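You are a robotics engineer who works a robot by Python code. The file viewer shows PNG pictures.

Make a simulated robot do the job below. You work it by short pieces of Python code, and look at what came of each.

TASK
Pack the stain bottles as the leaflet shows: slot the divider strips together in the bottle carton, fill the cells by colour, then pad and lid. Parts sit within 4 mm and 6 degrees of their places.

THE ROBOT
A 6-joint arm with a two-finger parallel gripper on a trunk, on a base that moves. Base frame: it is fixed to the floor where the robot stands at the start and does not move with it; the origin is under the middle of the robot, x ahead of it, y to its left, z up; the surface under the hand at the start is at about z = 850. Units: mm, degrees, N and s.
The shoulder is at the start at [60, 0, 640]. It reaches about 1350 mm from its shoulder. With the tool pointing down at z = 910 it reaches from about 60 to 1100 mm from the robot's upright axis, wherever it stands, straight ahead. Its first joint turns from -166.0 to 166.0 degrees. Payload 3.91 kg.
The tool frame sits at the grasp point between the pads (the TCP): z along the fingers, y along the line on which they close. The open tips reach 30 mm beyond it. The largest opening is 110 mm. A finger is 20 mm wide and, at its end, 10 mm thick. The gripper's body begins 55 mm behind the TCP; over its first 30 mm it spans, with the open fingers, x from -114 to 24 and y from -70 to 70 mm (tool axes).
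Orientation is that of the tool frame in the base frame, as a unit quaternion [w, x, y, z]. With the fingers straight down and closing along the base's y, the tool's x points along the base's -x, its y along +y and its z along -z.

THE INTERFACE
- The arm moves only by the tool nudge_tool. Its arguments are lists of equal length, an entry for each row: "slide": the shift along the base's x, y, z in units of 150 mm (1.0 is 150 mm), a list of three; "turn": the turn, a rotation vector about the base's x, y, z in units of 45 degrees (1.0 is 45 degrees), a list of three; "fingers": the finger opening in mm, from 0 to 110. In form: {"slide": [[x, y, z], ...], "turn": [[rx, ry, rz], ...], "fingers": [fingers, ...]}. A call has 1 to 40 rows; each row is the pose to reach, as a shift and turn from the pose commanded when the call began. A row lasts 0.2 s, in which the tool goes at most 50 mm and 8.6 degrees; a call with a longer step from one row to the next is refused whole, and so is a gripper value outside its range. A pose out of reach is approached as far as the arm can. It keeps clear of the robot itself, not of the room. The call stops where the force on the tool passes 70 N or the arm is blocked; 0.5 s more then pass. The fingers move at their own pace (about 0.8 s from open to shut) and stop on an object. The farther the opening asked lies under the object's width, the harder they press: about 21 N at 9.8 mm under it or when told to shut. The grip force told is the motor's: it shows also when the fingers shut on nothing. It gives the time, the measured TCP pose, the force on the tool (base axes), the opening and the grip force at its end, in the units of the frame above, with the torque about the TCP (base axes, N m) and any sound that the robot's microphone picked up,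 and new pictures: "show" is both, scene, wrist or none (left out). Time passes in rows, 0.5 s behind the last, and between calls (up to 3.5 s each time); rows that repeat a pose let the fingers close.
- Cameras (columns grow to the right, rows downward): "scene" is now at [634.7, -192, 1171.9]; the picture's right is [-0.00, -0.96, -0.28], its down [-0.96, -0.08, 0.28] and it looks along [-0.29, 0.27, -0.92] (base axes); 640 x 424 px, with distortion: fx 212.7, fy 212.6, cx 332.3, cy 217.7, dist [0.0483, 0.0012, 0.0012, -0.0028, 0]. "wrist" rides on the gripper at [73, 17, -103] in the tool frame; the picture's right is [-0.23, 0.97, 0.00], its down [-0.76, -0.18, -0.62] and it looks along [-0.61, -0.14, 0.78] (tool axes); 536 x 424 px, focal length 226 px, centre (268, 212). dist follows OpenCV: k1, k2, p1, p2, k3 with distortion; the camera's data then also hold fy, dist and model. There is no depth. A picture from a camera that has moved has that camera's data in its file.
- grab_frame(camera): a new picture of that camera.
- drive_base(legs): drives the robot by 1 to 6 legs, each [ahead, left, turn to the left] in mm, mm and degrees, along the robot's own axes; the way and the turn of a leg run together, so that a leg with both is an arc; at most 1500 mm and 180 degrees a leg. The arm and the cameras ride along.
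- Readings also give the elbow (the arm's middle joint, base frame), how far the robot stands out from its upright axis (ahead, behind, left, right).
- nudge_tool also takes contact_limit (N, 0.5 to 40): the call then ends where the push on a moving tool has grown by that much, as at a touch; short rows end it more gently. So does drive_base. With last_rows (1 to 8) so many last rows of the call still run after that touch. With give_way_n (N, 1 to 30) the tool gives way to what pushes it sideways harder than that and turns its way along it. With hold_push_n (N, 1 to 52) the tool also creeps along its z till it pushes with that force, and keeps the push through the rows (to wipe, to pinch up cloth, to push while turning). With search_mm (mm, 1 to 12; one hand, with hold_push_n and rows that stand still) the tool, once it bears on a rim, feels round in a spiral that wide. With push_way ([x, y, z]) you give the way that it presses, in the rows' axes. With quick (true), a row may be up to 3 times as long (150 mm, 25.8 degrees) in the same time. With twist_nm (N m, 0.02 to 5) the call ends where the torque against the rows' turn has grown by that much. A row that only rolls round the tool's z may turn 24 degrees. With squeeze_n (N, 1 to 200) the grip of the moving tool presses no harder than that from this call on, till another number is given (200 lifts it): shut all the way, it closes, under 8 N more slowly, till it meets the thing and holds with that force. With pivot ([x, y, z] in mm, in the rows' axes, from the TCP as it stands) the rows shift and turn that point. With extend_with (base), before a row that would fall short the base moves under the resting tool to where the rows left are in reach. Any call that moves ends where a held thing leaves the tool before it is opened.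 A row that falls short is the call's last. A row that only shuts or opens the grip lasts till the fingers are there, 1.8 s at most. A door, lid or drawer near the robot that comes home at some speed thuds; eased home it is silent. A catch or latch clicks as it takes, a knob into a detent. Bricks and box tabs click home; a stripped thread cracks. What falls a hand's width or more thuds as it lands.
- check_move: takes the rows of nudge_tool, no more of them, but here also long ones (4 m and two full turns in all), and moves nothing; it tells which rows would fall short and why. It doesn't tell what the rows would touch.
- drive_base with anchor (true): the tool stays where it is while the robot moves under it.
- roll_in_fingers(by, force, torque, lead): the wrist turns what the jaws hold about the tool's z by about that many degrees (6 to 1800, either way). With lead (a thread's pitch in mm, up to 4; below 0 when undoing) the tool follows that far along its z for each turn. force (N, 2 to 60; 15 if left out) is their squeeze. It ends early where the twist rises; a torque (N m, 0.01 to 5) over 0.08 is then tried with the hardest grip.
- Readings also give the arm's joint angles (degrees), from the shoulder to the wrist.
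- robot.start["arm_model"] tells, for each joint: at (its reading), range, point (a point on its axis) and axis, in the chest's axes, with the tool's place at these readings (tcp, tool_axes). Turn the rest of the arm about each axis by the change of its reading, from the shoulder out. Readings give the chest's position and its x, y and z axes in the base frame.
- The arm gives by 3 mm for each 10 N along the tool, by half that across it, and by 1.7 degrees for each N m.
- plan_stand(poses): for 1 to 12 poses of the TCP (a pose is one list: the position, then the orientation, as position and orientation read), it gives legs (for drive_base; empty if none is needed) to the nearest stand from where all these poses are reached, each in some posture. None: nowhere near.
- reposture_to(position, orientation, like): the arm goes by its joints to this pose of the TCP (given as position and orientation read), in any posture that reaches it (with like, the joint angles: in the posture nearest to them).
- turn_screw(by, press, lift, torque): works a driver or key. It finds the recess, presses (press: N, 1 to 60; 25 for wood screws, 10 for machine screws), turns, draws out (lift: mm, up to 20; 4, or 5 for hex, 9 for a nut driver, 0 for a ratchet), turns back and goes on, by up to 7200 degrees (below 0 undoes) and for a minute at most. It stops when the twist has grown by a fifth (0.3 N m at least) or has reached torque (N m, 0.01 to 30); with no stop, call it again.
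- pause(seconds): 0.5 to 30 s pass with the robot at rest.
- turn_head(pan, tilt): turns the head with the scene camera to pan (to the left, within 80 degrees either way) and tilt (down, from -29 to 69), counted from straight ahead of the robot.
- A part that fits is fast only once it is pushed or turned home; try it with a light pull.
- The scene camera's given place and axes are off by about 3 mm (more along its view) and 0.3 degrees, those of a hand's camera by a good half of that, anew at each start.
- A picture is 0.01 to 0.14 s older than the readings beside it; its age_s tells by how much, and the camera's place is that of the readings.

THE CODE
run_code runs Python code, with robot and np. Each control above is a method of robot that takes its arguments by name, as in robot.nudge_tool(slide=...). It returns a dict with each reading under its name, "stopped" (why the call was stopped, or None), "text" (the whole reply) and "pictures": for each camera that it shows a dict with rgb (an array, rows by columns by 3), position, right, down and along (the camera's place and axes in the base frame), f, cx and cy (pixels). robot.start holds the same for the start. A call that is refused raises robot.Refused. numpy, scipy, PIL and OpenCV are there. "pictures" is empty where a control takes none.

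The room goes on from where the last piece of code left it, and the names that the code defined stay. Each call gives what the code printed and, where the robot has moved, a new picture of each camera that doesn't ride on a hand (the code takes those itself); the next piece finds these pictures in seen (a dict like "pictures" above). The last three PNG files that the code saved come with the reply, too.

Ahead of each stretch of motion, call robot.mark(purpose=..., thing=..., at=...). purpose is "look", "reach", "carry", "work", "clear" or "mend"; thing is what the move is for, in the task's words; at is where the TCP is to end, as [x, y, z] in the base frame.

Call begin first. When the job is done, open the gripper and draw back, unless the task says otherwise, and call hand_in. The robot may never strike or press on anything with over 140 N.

Request:
begin()

```text
The code runs in /workdir/runs/start0.
time_s: 0.0
position: [552.2, -218.4, 1131.6]
orientation: [-0.001, 0.0, 1.0, 0.001]
wrist_force: [-0.3, 0.7, -0.5]
moment: [-0.01, 0.0, 0.01]
finger_gap: 110.0
gripper_force: 0.0
joint angles: [24.0, -4.8, 0.0, 88.7, 0.0, 96.0, -24.0]
elbow: [54.5, 3.6, 1234.1]
robot x, y, heading: [0.4, 1.9, 0.0]
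stands out: [670.0, 305.0, 305.0, 305.0]
chest position: [61.2, 0.2, 638.6]
chest axes: [[1.0, 0.0, -0.0024], [0.0, 1.0, 0.0007], [0.0024, -0.0007, 1.0]]
head pan, tilt: [16.4, 17.1]
at 0 s; pictures: scene
```

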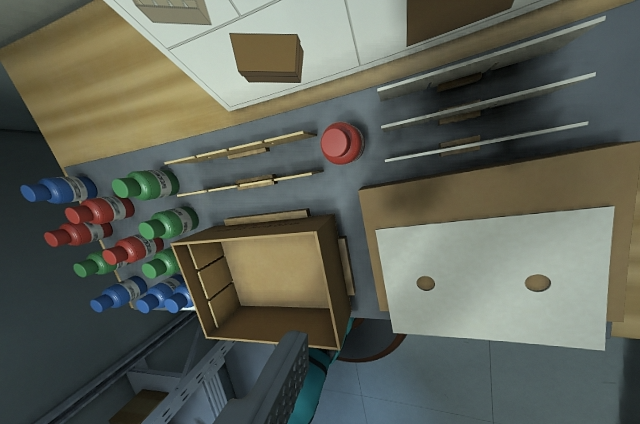

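```python
import numpy as np, cv2
from PIL import Image
s=robot.start
for k,v in s.items():
    if k!='pictures': print(k,':',v)
for c,p in s['pictures'].items():
    print(c,{k:v for k,v in p.items() if k!='rgb'})
w=robot.grab_frame(camera='wrist')
print(w['text'])
pw=w['pictures']['wrist']
print({k:v for k,v in pw.items() if k!='rgb'})
ps=s['pictures']['scene']
Image.fromarray(ps['rgb']).resize((1920,1272),Image.LANCZOS).save('s0.png')
Image.fromarray(pw['rgb']).resize((1608,1272),Image.LANCZOS).save('w0.png')
```

```text
stopped : None
text : time_s: 0.0
position: [552.2, -218.4, 1131.6]
orientation: [-0.001, 0.0, 1.0, 0.001]
wrist_force: [-0.3, 0.7, -0.5]
moment: [-0.01, 0.0, 0.01]
finger_gap: 110.0
gripper_force: 0.0
joint angles: [24.0, -4.8, 0.0, 88.7, 0.0, 96.0, -24.0]
elbow: [54.5, 3.6, 1234.1]
robot x, y, heading: [0.4, 1.9, 0.0]
stands out: [670.0, 305.0, 305.0, 305.0]
chest position: [61.2, 0.2, 638.6]
chest axes: [[1.0, 0.0, -0.0024], [0.0, 1.0, 0.0007], [0.0024, -0.0007, 1.0]]
head pan, tilt: [16.4, 17.1]
time_s : 0.0
position : [552.2, -218.4, 1131.6]
orientation : [-0.001, 0.0, 1.0, 0.001]
wrist_force : [-0.3, 0.7, -0.5]
moment : [-0.01, 0.0, 0.01]
finger_gap : 110.0
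gripper_force : 0.0
joint angles : [24.0, -4.8, 0.0, 88.7, 0.0, 96.0, -24.0]
elbow : [54.5, 3.6, 1234.1]
robot x, y, heading : [0.4, 1.9, 0.0]
stands out : [670.0, 305.0, 305.0, 305.0]
chest position : [61.2, 0.2, 638.6]
chest axes : [[1.0, 0.0, -0.0024], [0.0, 1.0, 0.0007], [0.0024, -0.0007, 1.0]]
head pan, tilt : [16.4, 17.1]
arm_model : {'at': [23.98, -4.83, 0.0, 88.75, 0.03, 96.02, -23.99], 'range': [[-164.0, 164.0], [-84.0, 118.0], [0.0, 0.0], [2.0, 147.0], [-164.0, 164.0], [-115.0, 115.0], [-172.0, 172.0]], 'point': [[-1.2, 0.3, -149.3], [-1.6, 0.4, 0.7], [-15.7, 6.6, 177.8], [-6.6, 2.4, 595.2], [147.9, -66.3, 660.2], [485.9, -216.7, 700.6], [486.1, -216.8, 630.6]], 'axis': [[0.0024, -0.0007, -1.0], [0.4065, 0.9137, 0.0004], [0.0, 0.0, 0.0], [0.4065, 0.9137, 0.0004], [0.9083, -0.4041, 0.1085], [0.4064, 0.9137, 0.0008], [0.0037, -0.0007, -1.0]], 'slides': [False, False, False, False, False, False, False], 'tcp': [486.6, -216.9, 495.6], 'tool_axes': [[-1.0, -0.0001, -0.0037], [-0.0001, 1.0, -0.0007], [0.0037, -0.0007, -1.0]]}
scene {'position': array([ 634.7, -192. , 1171.9]), 'right': array([-2.000e-04, -9.591e-01, -2.831e-01]), 'down': array([-0.9555, -0.0833,  0.2829]), 'along': array([-0.2949,  0.2706, -0.9164]), 'f': 212.7, 'cx': 332.3, 'cy': 217.7, 'fy': 212.6, 'dist': array([ 0.0483,  0.0012,  0.0012, -0.0028,  0.    ]), 'model': 'radial', 'age_s': 0.047}
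wrist {'position': array([ 480.5, -202. , 1235. ]), 'right': array([2.284e-01, 9.736e-01, 5.000e-04]), 'down': array([ 0.7634, -0.1793,  0.6204]), 'along': array([ 0.6041, -0.1413, -0.7842]), 'f': 226.1, 'cx': 268.0, 'cy': 212.0, 'age_s': 0.039}
taken
{'position': array([ 480.5, -202. , 1235. ]), 'right': array([2.284e-01, 9.736e-01, 5.000e-04]), 'down': array([ 0.7634, -0.1793,  0.6204]), 'along': array([ 0.6041, -0.1413, -0.7842]), 'f': 226.1, 'cx': 268.0, 'cy': 212.0, 'age_s': 0.039}
at 0 s; pictures: s0.png, w0.png
```

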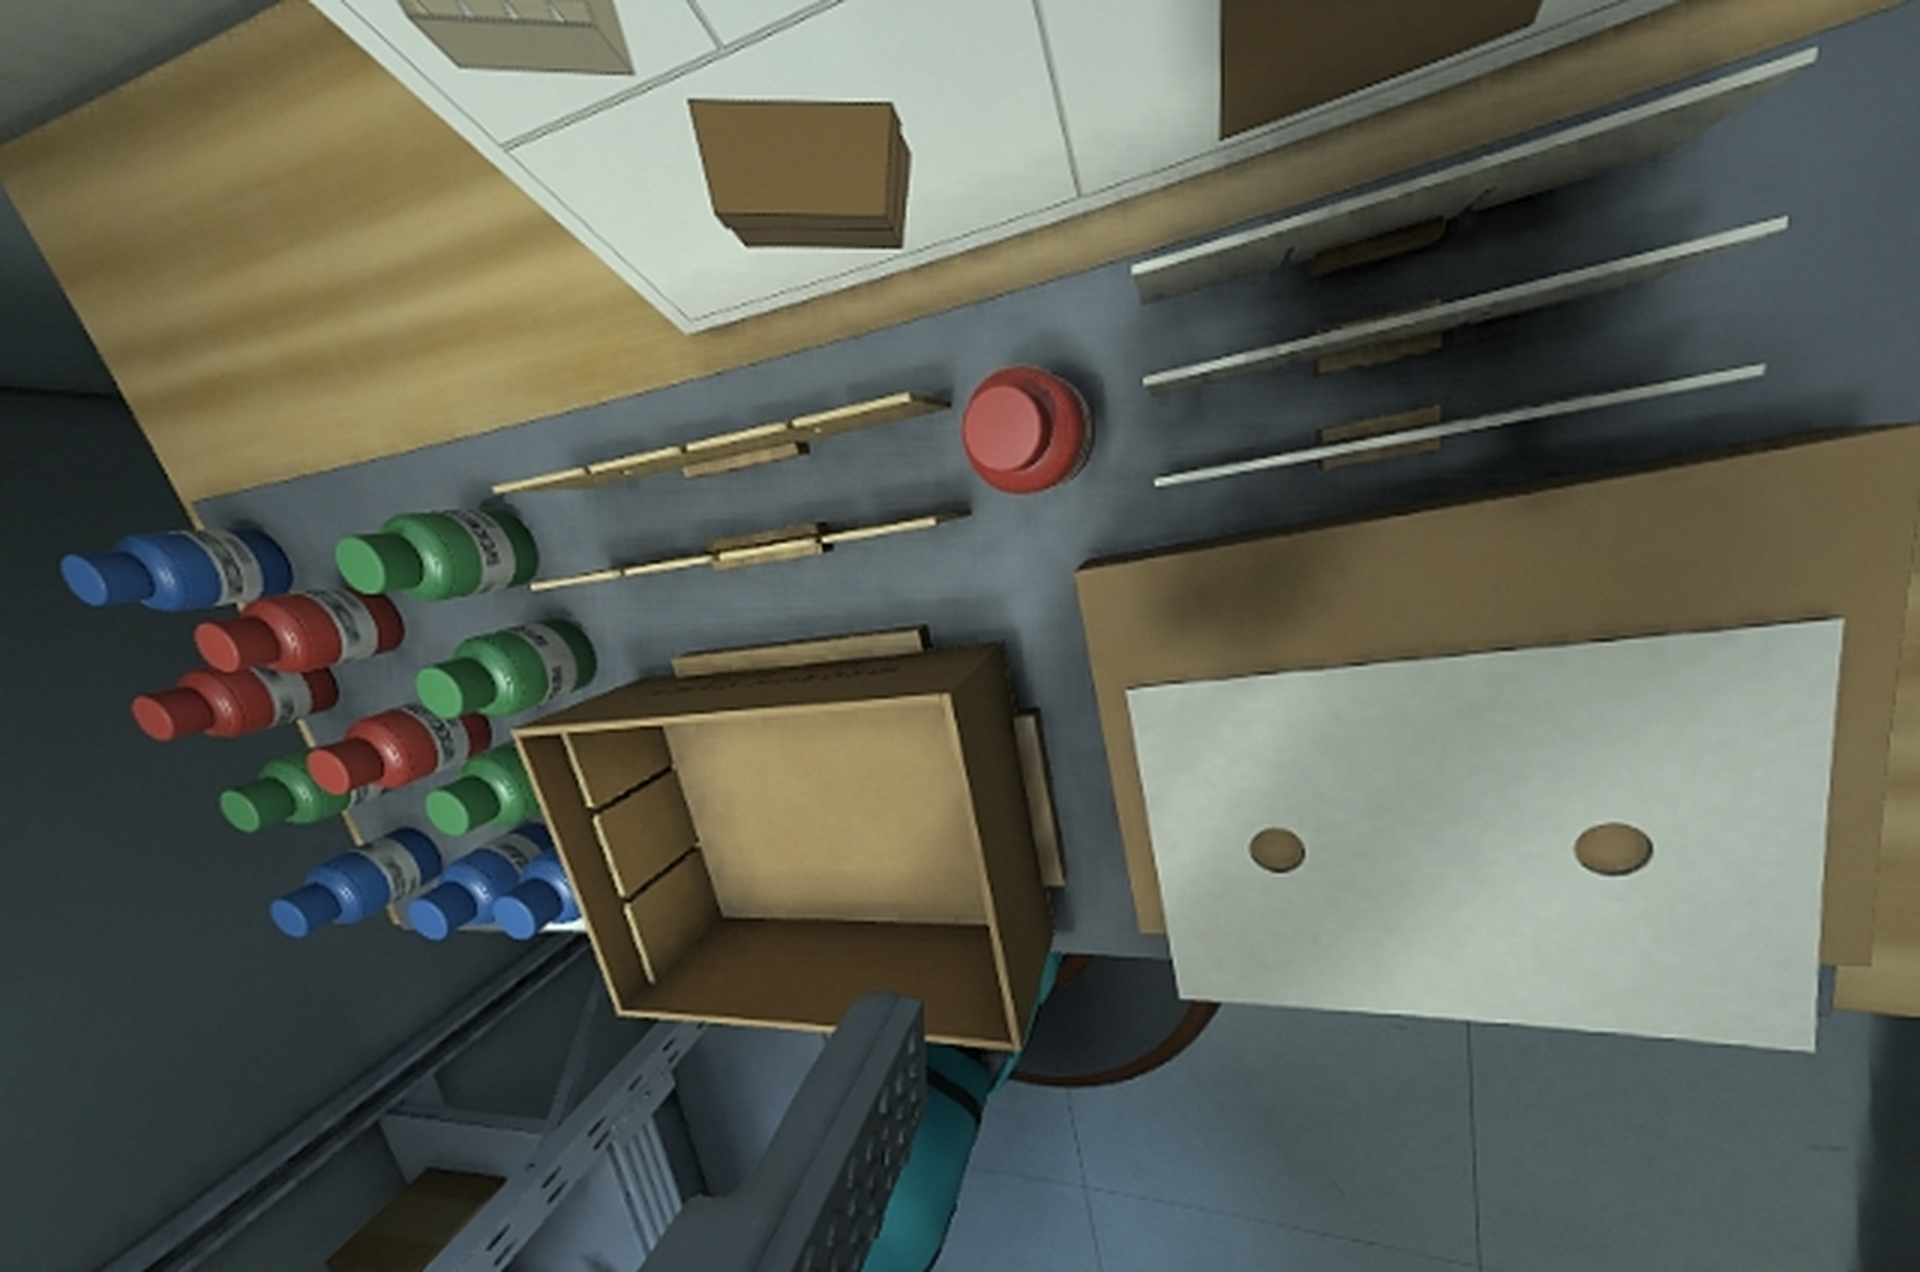

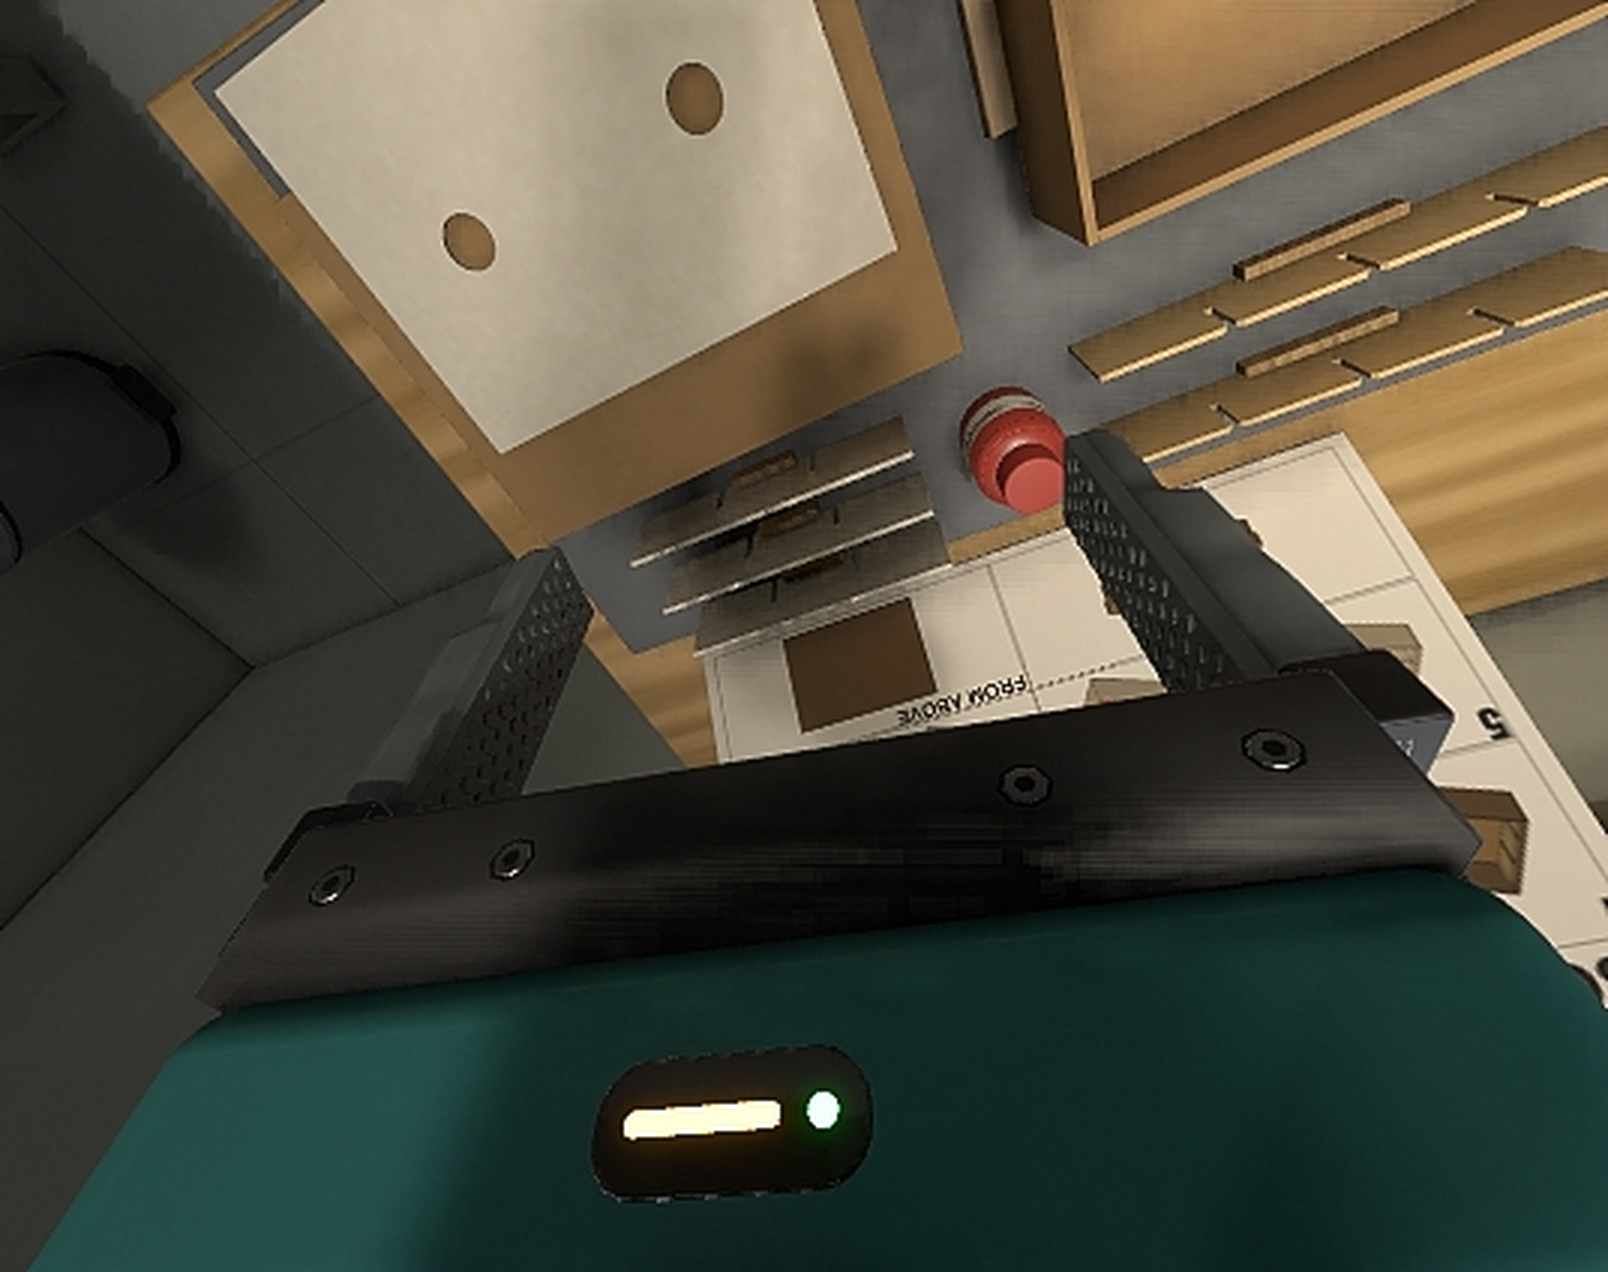

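```python
def ray(p,u,v):
    fx=p['f']; fy=p.get('fy',fx)
    if 'dist' in p:
        K=np.array([[fx,0,p['cx']],[0,fy,p['cy']],[0,0,1.]])
        xy=cv2.undistortPointsIter(np.array([[[u,v]]],float),K,np.array(p['dist'],float),None,None,(3,100,1e-9))[0,0]
    else:
        xy=np.array([(u-p['cx'])/fx,(v-p['cy'])/fy])
    d=np.array(p['right'])*xy[0]+np.array(p['down'])*xy[1]+np.array(p['along'])
    return np.array(p['position'],float),d/np.linalg.norm(d)
def hit(p,u,v,z=850,ax=2):
    o,d=ray(p,u,v); return o+d*(z-o[ax])/d[ax]
def proj(p,P):
    P=np.array(P,float); q=P-np.array(p['position'])
    X=q@np.array(p['right']);Y=q@np.array(p['down']);Z=q@np.array(p['along'])
    x=X/Z;y=Y/Z
    if 'dist' in p:
        k1,k2,p1,p2,k3=p['dist']; r2=x*x+y*y; g=1+k1*r2+k2*r2**2+k3*r2**3
        x,y=x*g+2*p1*x*y+p2*(r2+2*x*x), y*g+p1*(r2+2*y*y)+2*p2*x*y
    return np.stack([p['cx']+p['f']*x,p['cy']+p.get('fy',p['f'])*y],-1)
def tri(obs):
    A=np.zeros((3,3));b=np.zeros(3)
    for p,u,v in obs:
        o,d=ray(p,u,v);M=np.eye(3)-np.outer(d,d);A+=M;b+=M@o
    X=np.linalg.solve(A,b)
    return X,[np.round(proj(p,X)-[u,v],2) for p,u,v in obs]
def save(p,name,k=3,box=None):
    im=Image.fromarray(p['rgb'])
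    if box: im=im.crop(box)
    im.resize((int(im.width*k),int(im.height*k)),Image.LANCZOS).save(name)
def cam(p): return {k:(np.round(v,4) if k!='model' else v) for k,v in p.items() if k in('position','right','down','along')}
PICS={'s0':ps,'w0':pw}
robot.mark(purpose='look',thing='leaflet',at=[552.2,-218.4,1131.6])
r=robot.turn_head(pan=16,tilt=-29)
print(r['text']); p=r['pictures']['scene']; PICS['s1']=p; print(cam(p)); save(p,'s1.png')
```

```text
time_s: 1.5
position: [552.3, -218.1, 1131.4]
orientation: [-0.001, 0.0, 1.0, 0.001]
wrist_force: [-0.7, -0.6, -0.3]
moment: [-0.01, -0.03, -0.05]
finger_gap: 110.0
gripper_force: 0.1
joint angles: [24.0, -4.8, 0.0, 88.7, 0.0, 96.1, -24.0]
elbow: [57.3, 0.2, 1235.9]
robot x, y, heading: [0.4, 1.9, 0.0]
stands out: [715.0, 305.0, 305.0, 305.0]
chest position: [61.2, 0.2, 638.6]
chest axes: [[1.0, 0.0, -0.0024], [0.0, 1.0, 0.0007], [0.0024, -0.0007, 1.0]]
head pan, tilt: [16.0, -28.5]
{'position': array([ 702.4, -199.7, 1196.5]), 'right': array([-4.000e-04, -9.611e-01, -2.763e-01]), 'down': array([-0.8795,  0.1319, -0.4573]), 'along': array([ 0.476 ,  0.2428, -0.8453])}
at 2 s; pictures: scene, s1.png
```

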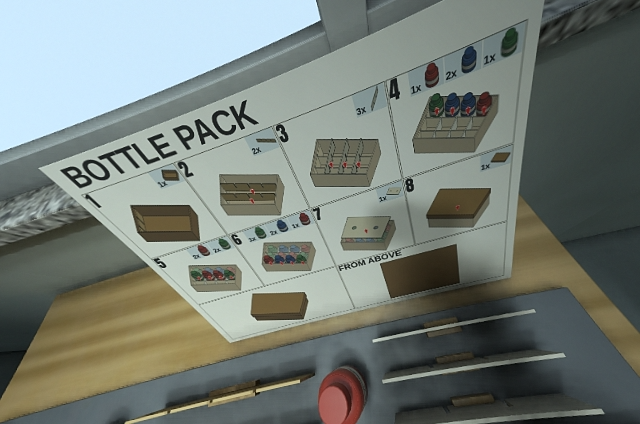

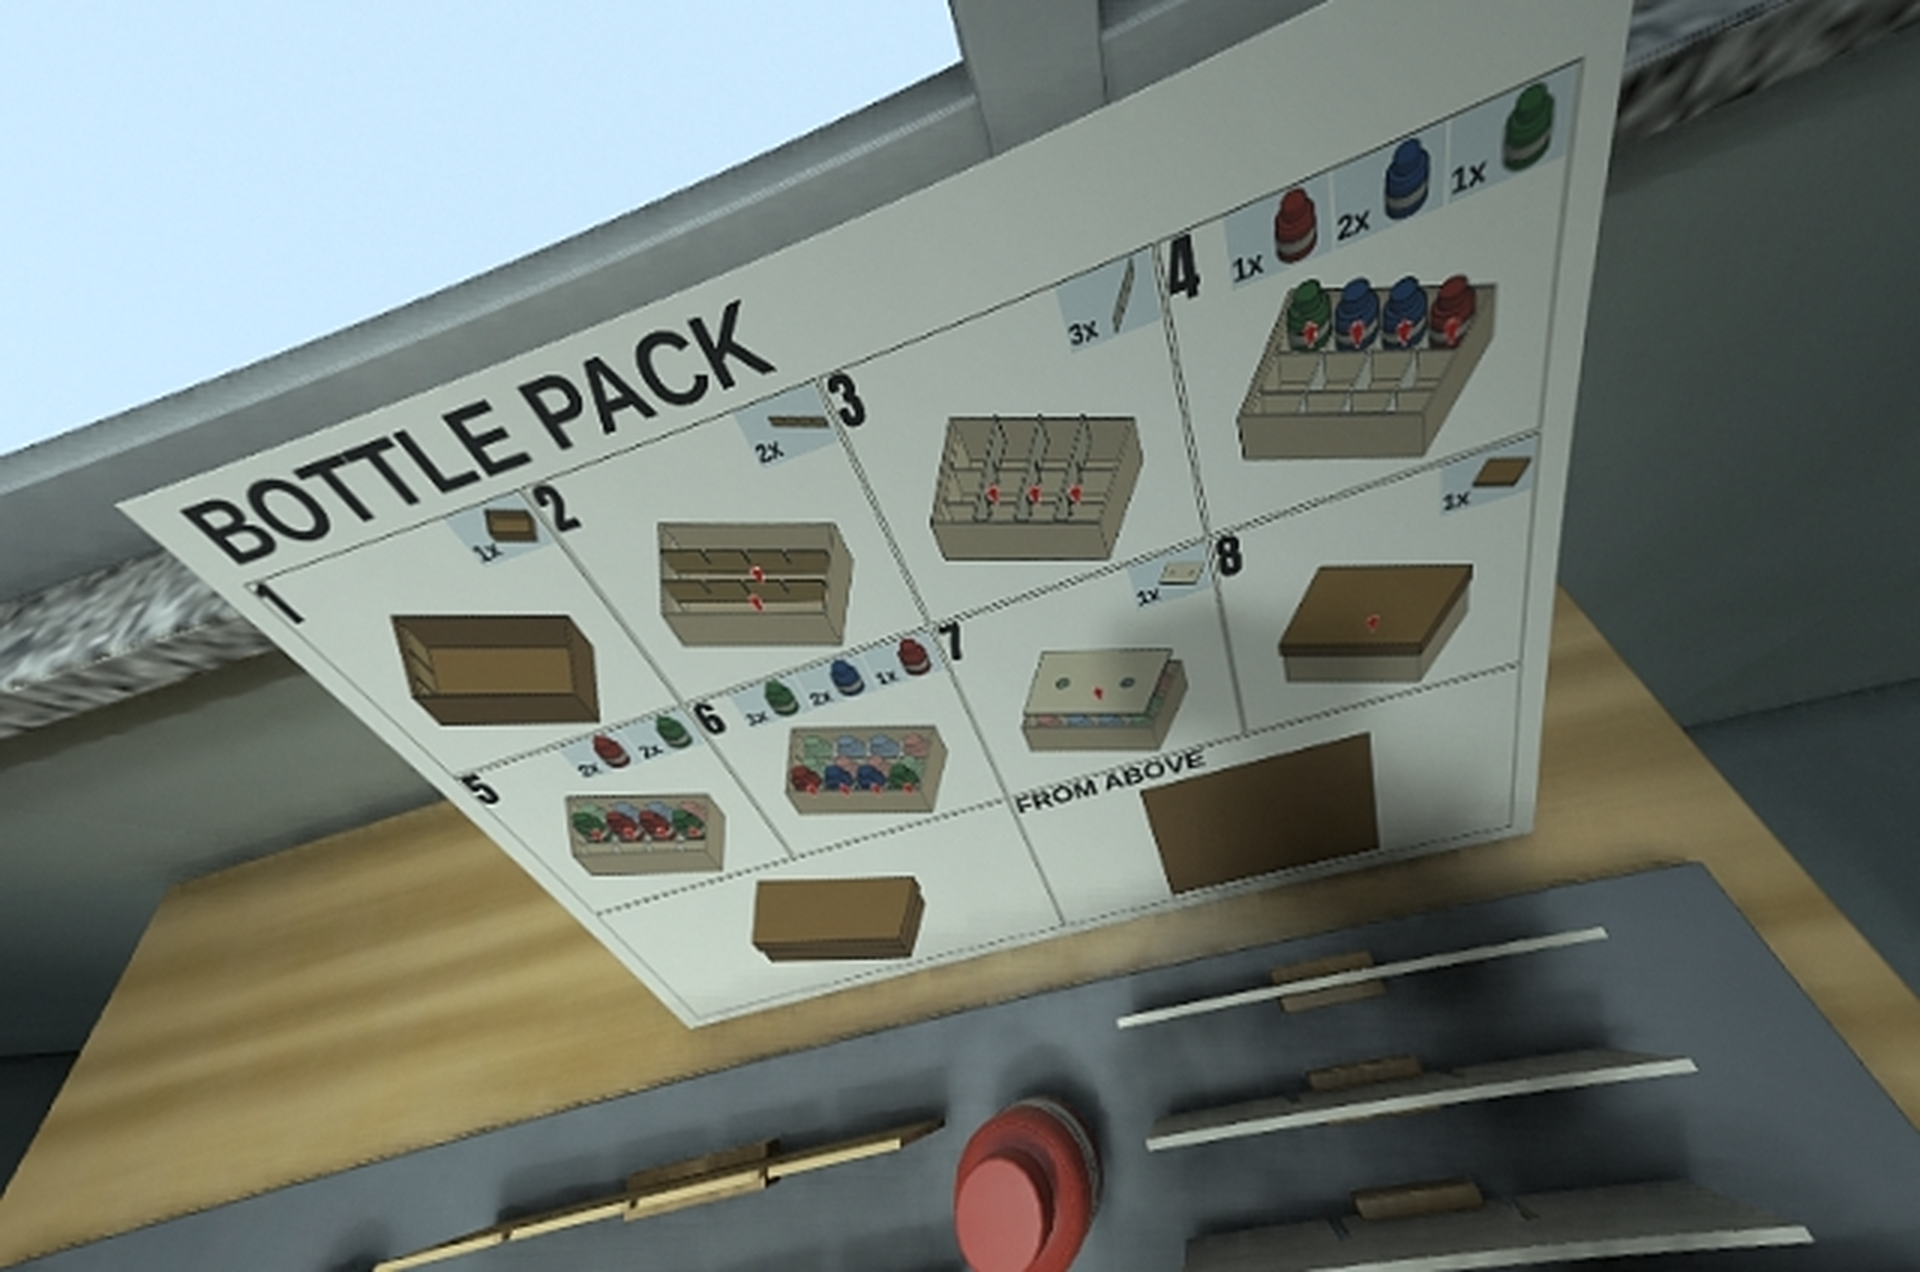

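```python
s0=PICS['s0'];s1=PICS['s1'];w0=PICS['w0']
def T3(*a): return tri([(p,(u+.5)/3-.5,(v+.5)/3-.5) for p,u,v in a])
print('leaflet BL',T3((s0,690,334),(s1,693,1028),(w0,1341,433)))
print('red cap',T3((s0,1003,427),(s1,1001,1207),(w0,1033,484)))
print('strip far L',T3((s0,1133,269),(s1,1119,1023),(w0,951,567)))
print('strip far R',T3((s0,1817,54),(s1,1606,933),(w0,696,655)))
print('strip mid L',T3((s0,1144,382),(s1,1148,1144),(w0,933,513)))
print('strip mid R',T3((s0,1787,221),(s1,1695,1065),(w0,665,612)))
print('strip near L',T3((s0,1155,482),(w0,913,455)))
print('strip near R',T3((s0,1764,370),(s1,1812,1234),(w0,632,565)))
print('pad FL',T3((s0,1126,689),(w0,897,249)))
print('pad FR',T3((s0,1843,618),(w0,501,453)))
print('pad NR',T3((s0,1815,1051),(w0,215,93)))
print('hole L',T3((s0,1277,850),(w0,694,98)))
print('hole R',T3((s0,1613,848),(w0,469,241)))
print('lid FL',T3((s0,1076,571),(w0,963,350)))
print('carton FR top',T3((s0,950,693),(w0,1089,245)))
print('carton FR bot',T3((s0,1003,644),(w0,1035,216)))
# leaflet rectification
def und(p,u,v):
    o,d=ray(p,(u+.5)/3-.5,(v+.5)/3-.5); return d
src=[(247,584),(1583,59),(1513,826),(698,1018)]
D=[und(s1,*q) for q in src]
n=np.array([[d@s1['right']/(d@s1['along']),d@s1['down']/(d@s1['along'])] for d in D],np.float32)
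W,H=1800,1300
Hm=cv2.getPerspectiveTransform(np.float32([[0,0],[W,0],[W,H],[0,H]]),n)
g=np.stack(np.meshgrid(np.arange(W),np.arange(H)),-1).astype(np.float32)
q=cv2.perspectiveTransform(g.reshape(-1,1,2),Hm).reshape(H,W,2)
P=s1['position']+q[...,:1]*s1['right']+q[...,1:]*s1['down']+s1['along']
uv=proj(s1,P).astype(np.float32)
Image.fromarray(cv2.remap(s1['rgb'],uv[...,0],uv[...,1],cv2.INTER_CUBIC)).save('leaf.png')
save(s1,'leaf56.png',10,(175,205,330,300))
```

```text
leaflet BL (array([693.54760457,  60.87555715, 863.15038798]), [array([ 1.21, -0.47]), array([-0.51,  0.59]), array([0.96, 0.03])])
red cap (array([ 646.12097104, -125.91169011,  934.02167443]), [array([ 1.86, -1.22]), array([0.23, 1.39]), array([ 1.67, -0.38])])
strip far L (array([ 696.30126203, -167.02809835,  916.21195591]), [array([ 1.72, -0.82]), array([0.62, 0.42]), array([ 1.43, -0.34])])
strip far R (array([ 726.18693677, -327.9625484 ,  913.32265915]), [array([ 0.58, -0.83]), array([0.93, 0.15]), array([ 0.3 , -0.29])])
strip mid L (array([ 661.2978533 , -173.10666926,  914.68374138]), [array([ 1.55, -1.11]), array([0.55, 0.9 ]), array([ 1.28, -0.47])])
strip mid R (array([ 691.34685352, -335.06339856,  912.31802588]), [array([ 1.04, -0.64]), array([1.1 , 0.16]), array([ 0.48, -0.37])])
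strip near L (array([ 625.63879274, -179.82982825,  918.30652481]), [array([ 1.45, -0.03]), array([ 1.07, -0.22])])
strip near R (array([ 655.90949125, -341.43769499,  912.82405065]), [array([ 1.4 , -1.33]), array([1.43, 1.1 ]), array([ 0.38, -0.49])])
pad FL (array([ 538.00390107, -173.21921967,  904.9153497 ]), [array([1.35, 0.08]), array([ 1.34, -0.34])])
pad FR (array([ 583.49838053, -386.59262156,  900.68853642]), [array([ 1.86, -0.08]), array([ 0.46, -0.39])])
pad NR (array([ 426.76695332, -419.30528764,  903.02326554]), [array([1.89, 0.56]), array([ 0.8 , -0.55])])
hole L (array([ 469.99961211, -241.48039825,  903.34727672]), [array([1.33, 0.2 ]), array([ 1.25, -0.55])])
hole R (array([ 493.43047645, -351.82368161,  901.39981963]), [array([1.42, 0.21]), array([ 0.67, -0.45])])
lid FL (array([ 587.73545136, -148.55312327,  899.68145642]), [array([1.34, 0.06]), array([ 1.26, -0.19])])
carton FR top (array([ 545.33176628, -108.06938666,  949.54765246]), [array([1.2 , 0.08]), array([ 1.4, -0.1])])
carton FR bot (array([ 544.65154896, -108.21942987,  874.69263732]), [array([0.82, 0.05]), array([ 0.97, -0.13])])
at 2 s; pictures: leaf.png, leaf56.png
```

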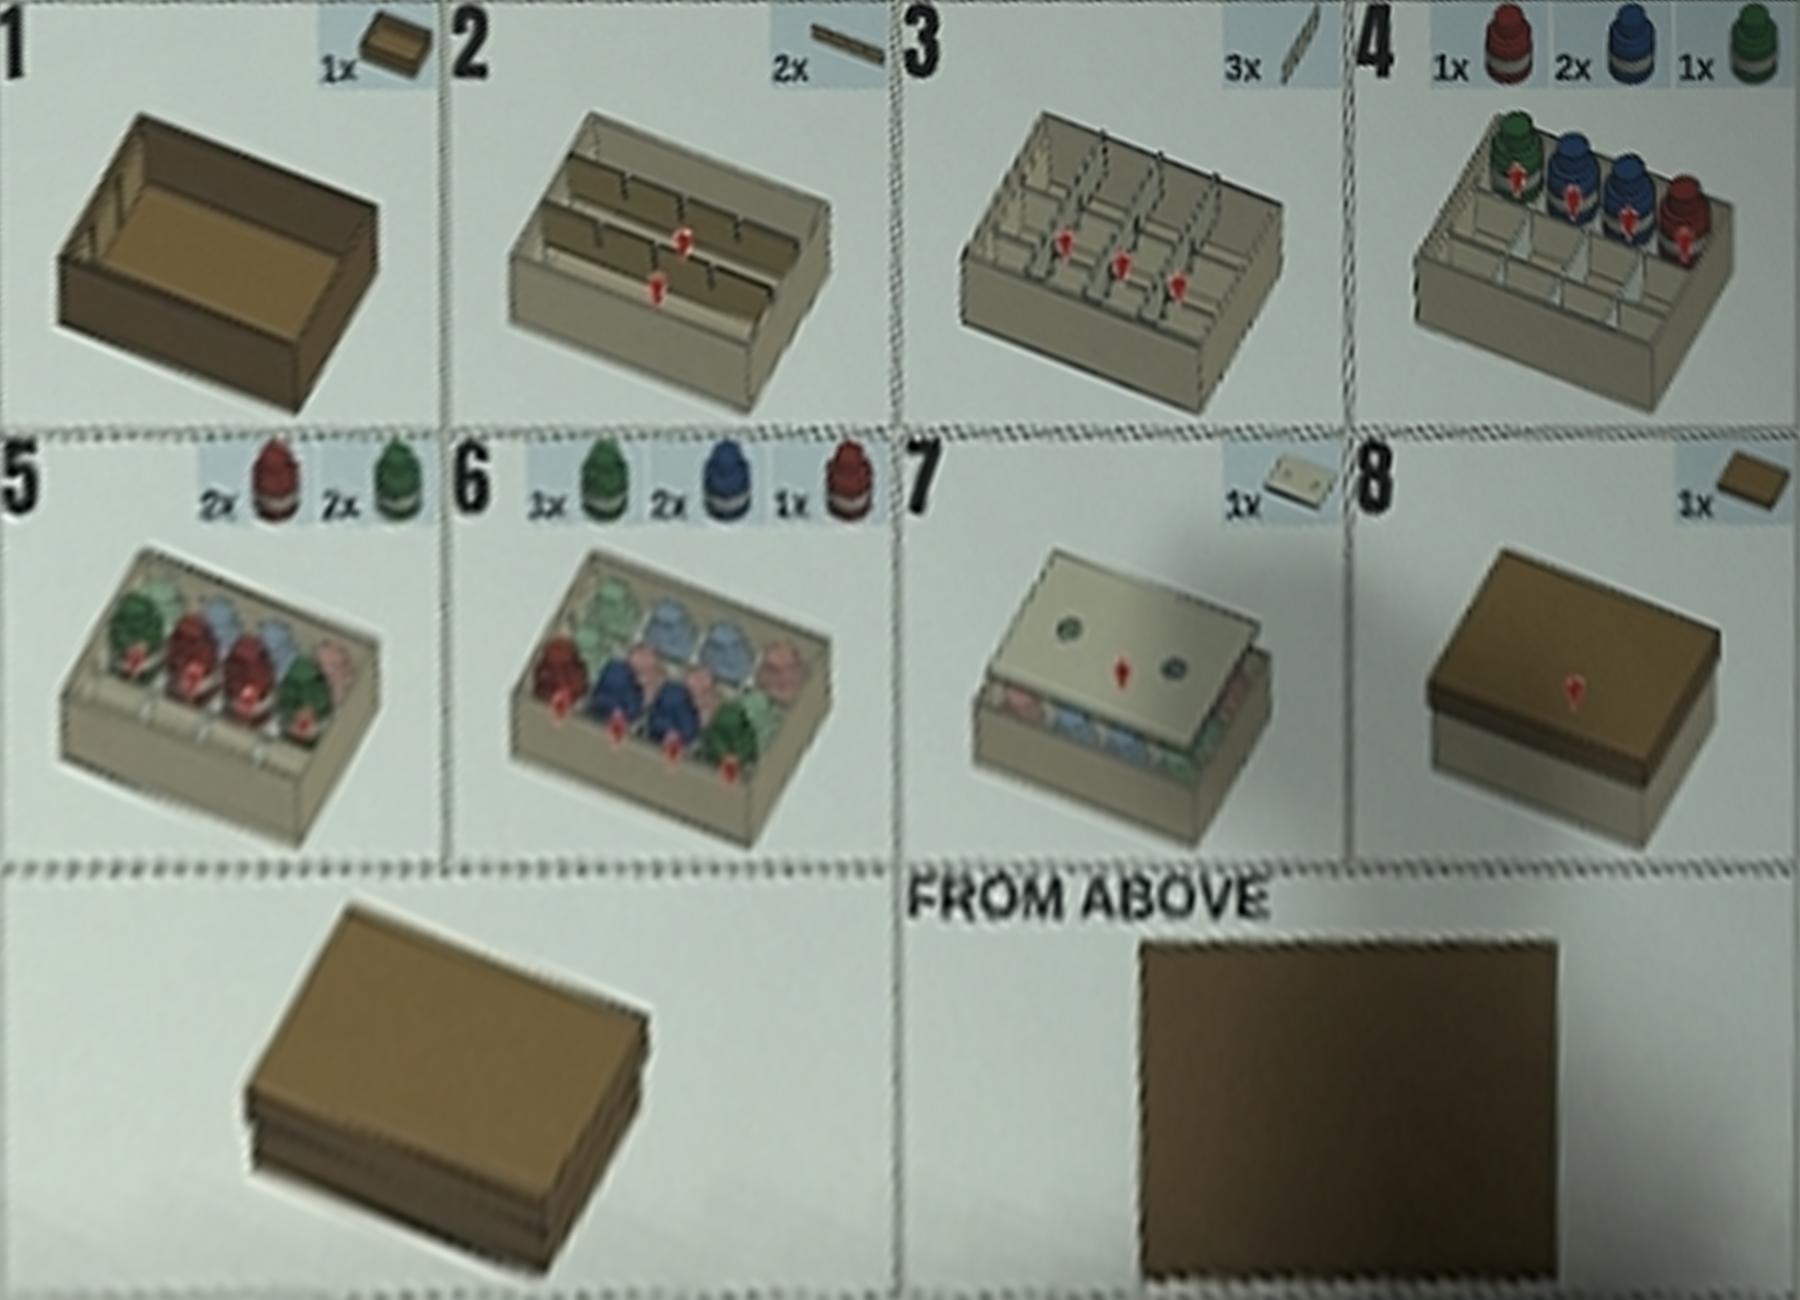

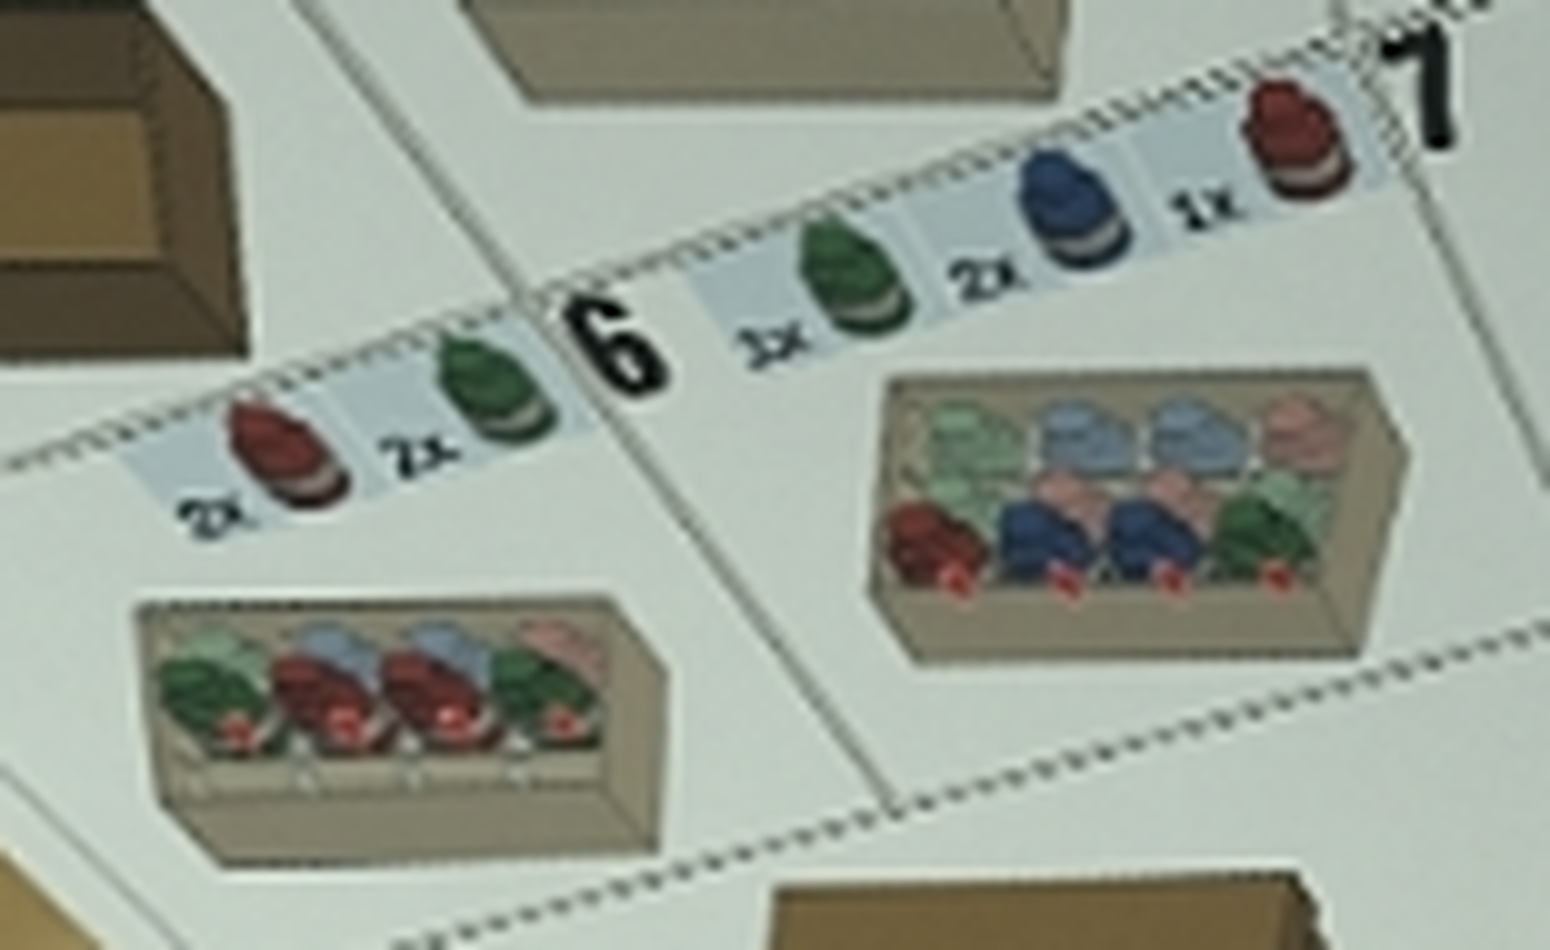

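```python
RD={}
def snap(name,which=('scene',),k=3):
    out=[]
    for c in which:
        g=robot.grab_frame(camera=c); p=g['pictures'][c]; n=c[0]+name; PICS[n]=p; save(p,n+'.png',k); out.append(p)
    return out
robot.mark(purpose='look',thing='pad and lid',at=[552.2,-218.4,1131.6])
r=robot.turn_head(pan=-15,tilt=45); print(r['head pan, tilt'],r['stands out'])
p,=snap('2'); print(cam(p)); RD['s2']=r
robot.mark(purpose='look',thing='bottle carton and bottles',at=[552.2,-218.4,1131.6])
r=robot.turn_head(pan=45,tilt=10); print(r['head pan, tilt'],r['stands out'])
p,=snap('3'); print(cam(p)); RD['s3']=r
```

```text
[-8.5, 29.6] [663.0, 305.0, 305.0, 305.0]
{'position': array([ 614.6, -231.6, 1171.6]), 'right': array([ 5.000e-04, -9.891e-01,  1.474e-01]), 'down': array([-0.8682,  0.0727,  0.4909]), 'along': array([-0.4962, -0.1282, -0.8587])}
[44.9, 10.1] [673.0, 305.0, 305.0, 305.0]
{'position': array([ 646.3, -152.5, 1195.4]), 'right': array([-0.0014, -0.7072, -0.7071]), 'down': array([-0.9844, -0.1236,  0.1256]), 'along': array([-0.1762,  0.6962, -0.6959])}
at 5 s; pictures: scene, s2.png, s3.png
```

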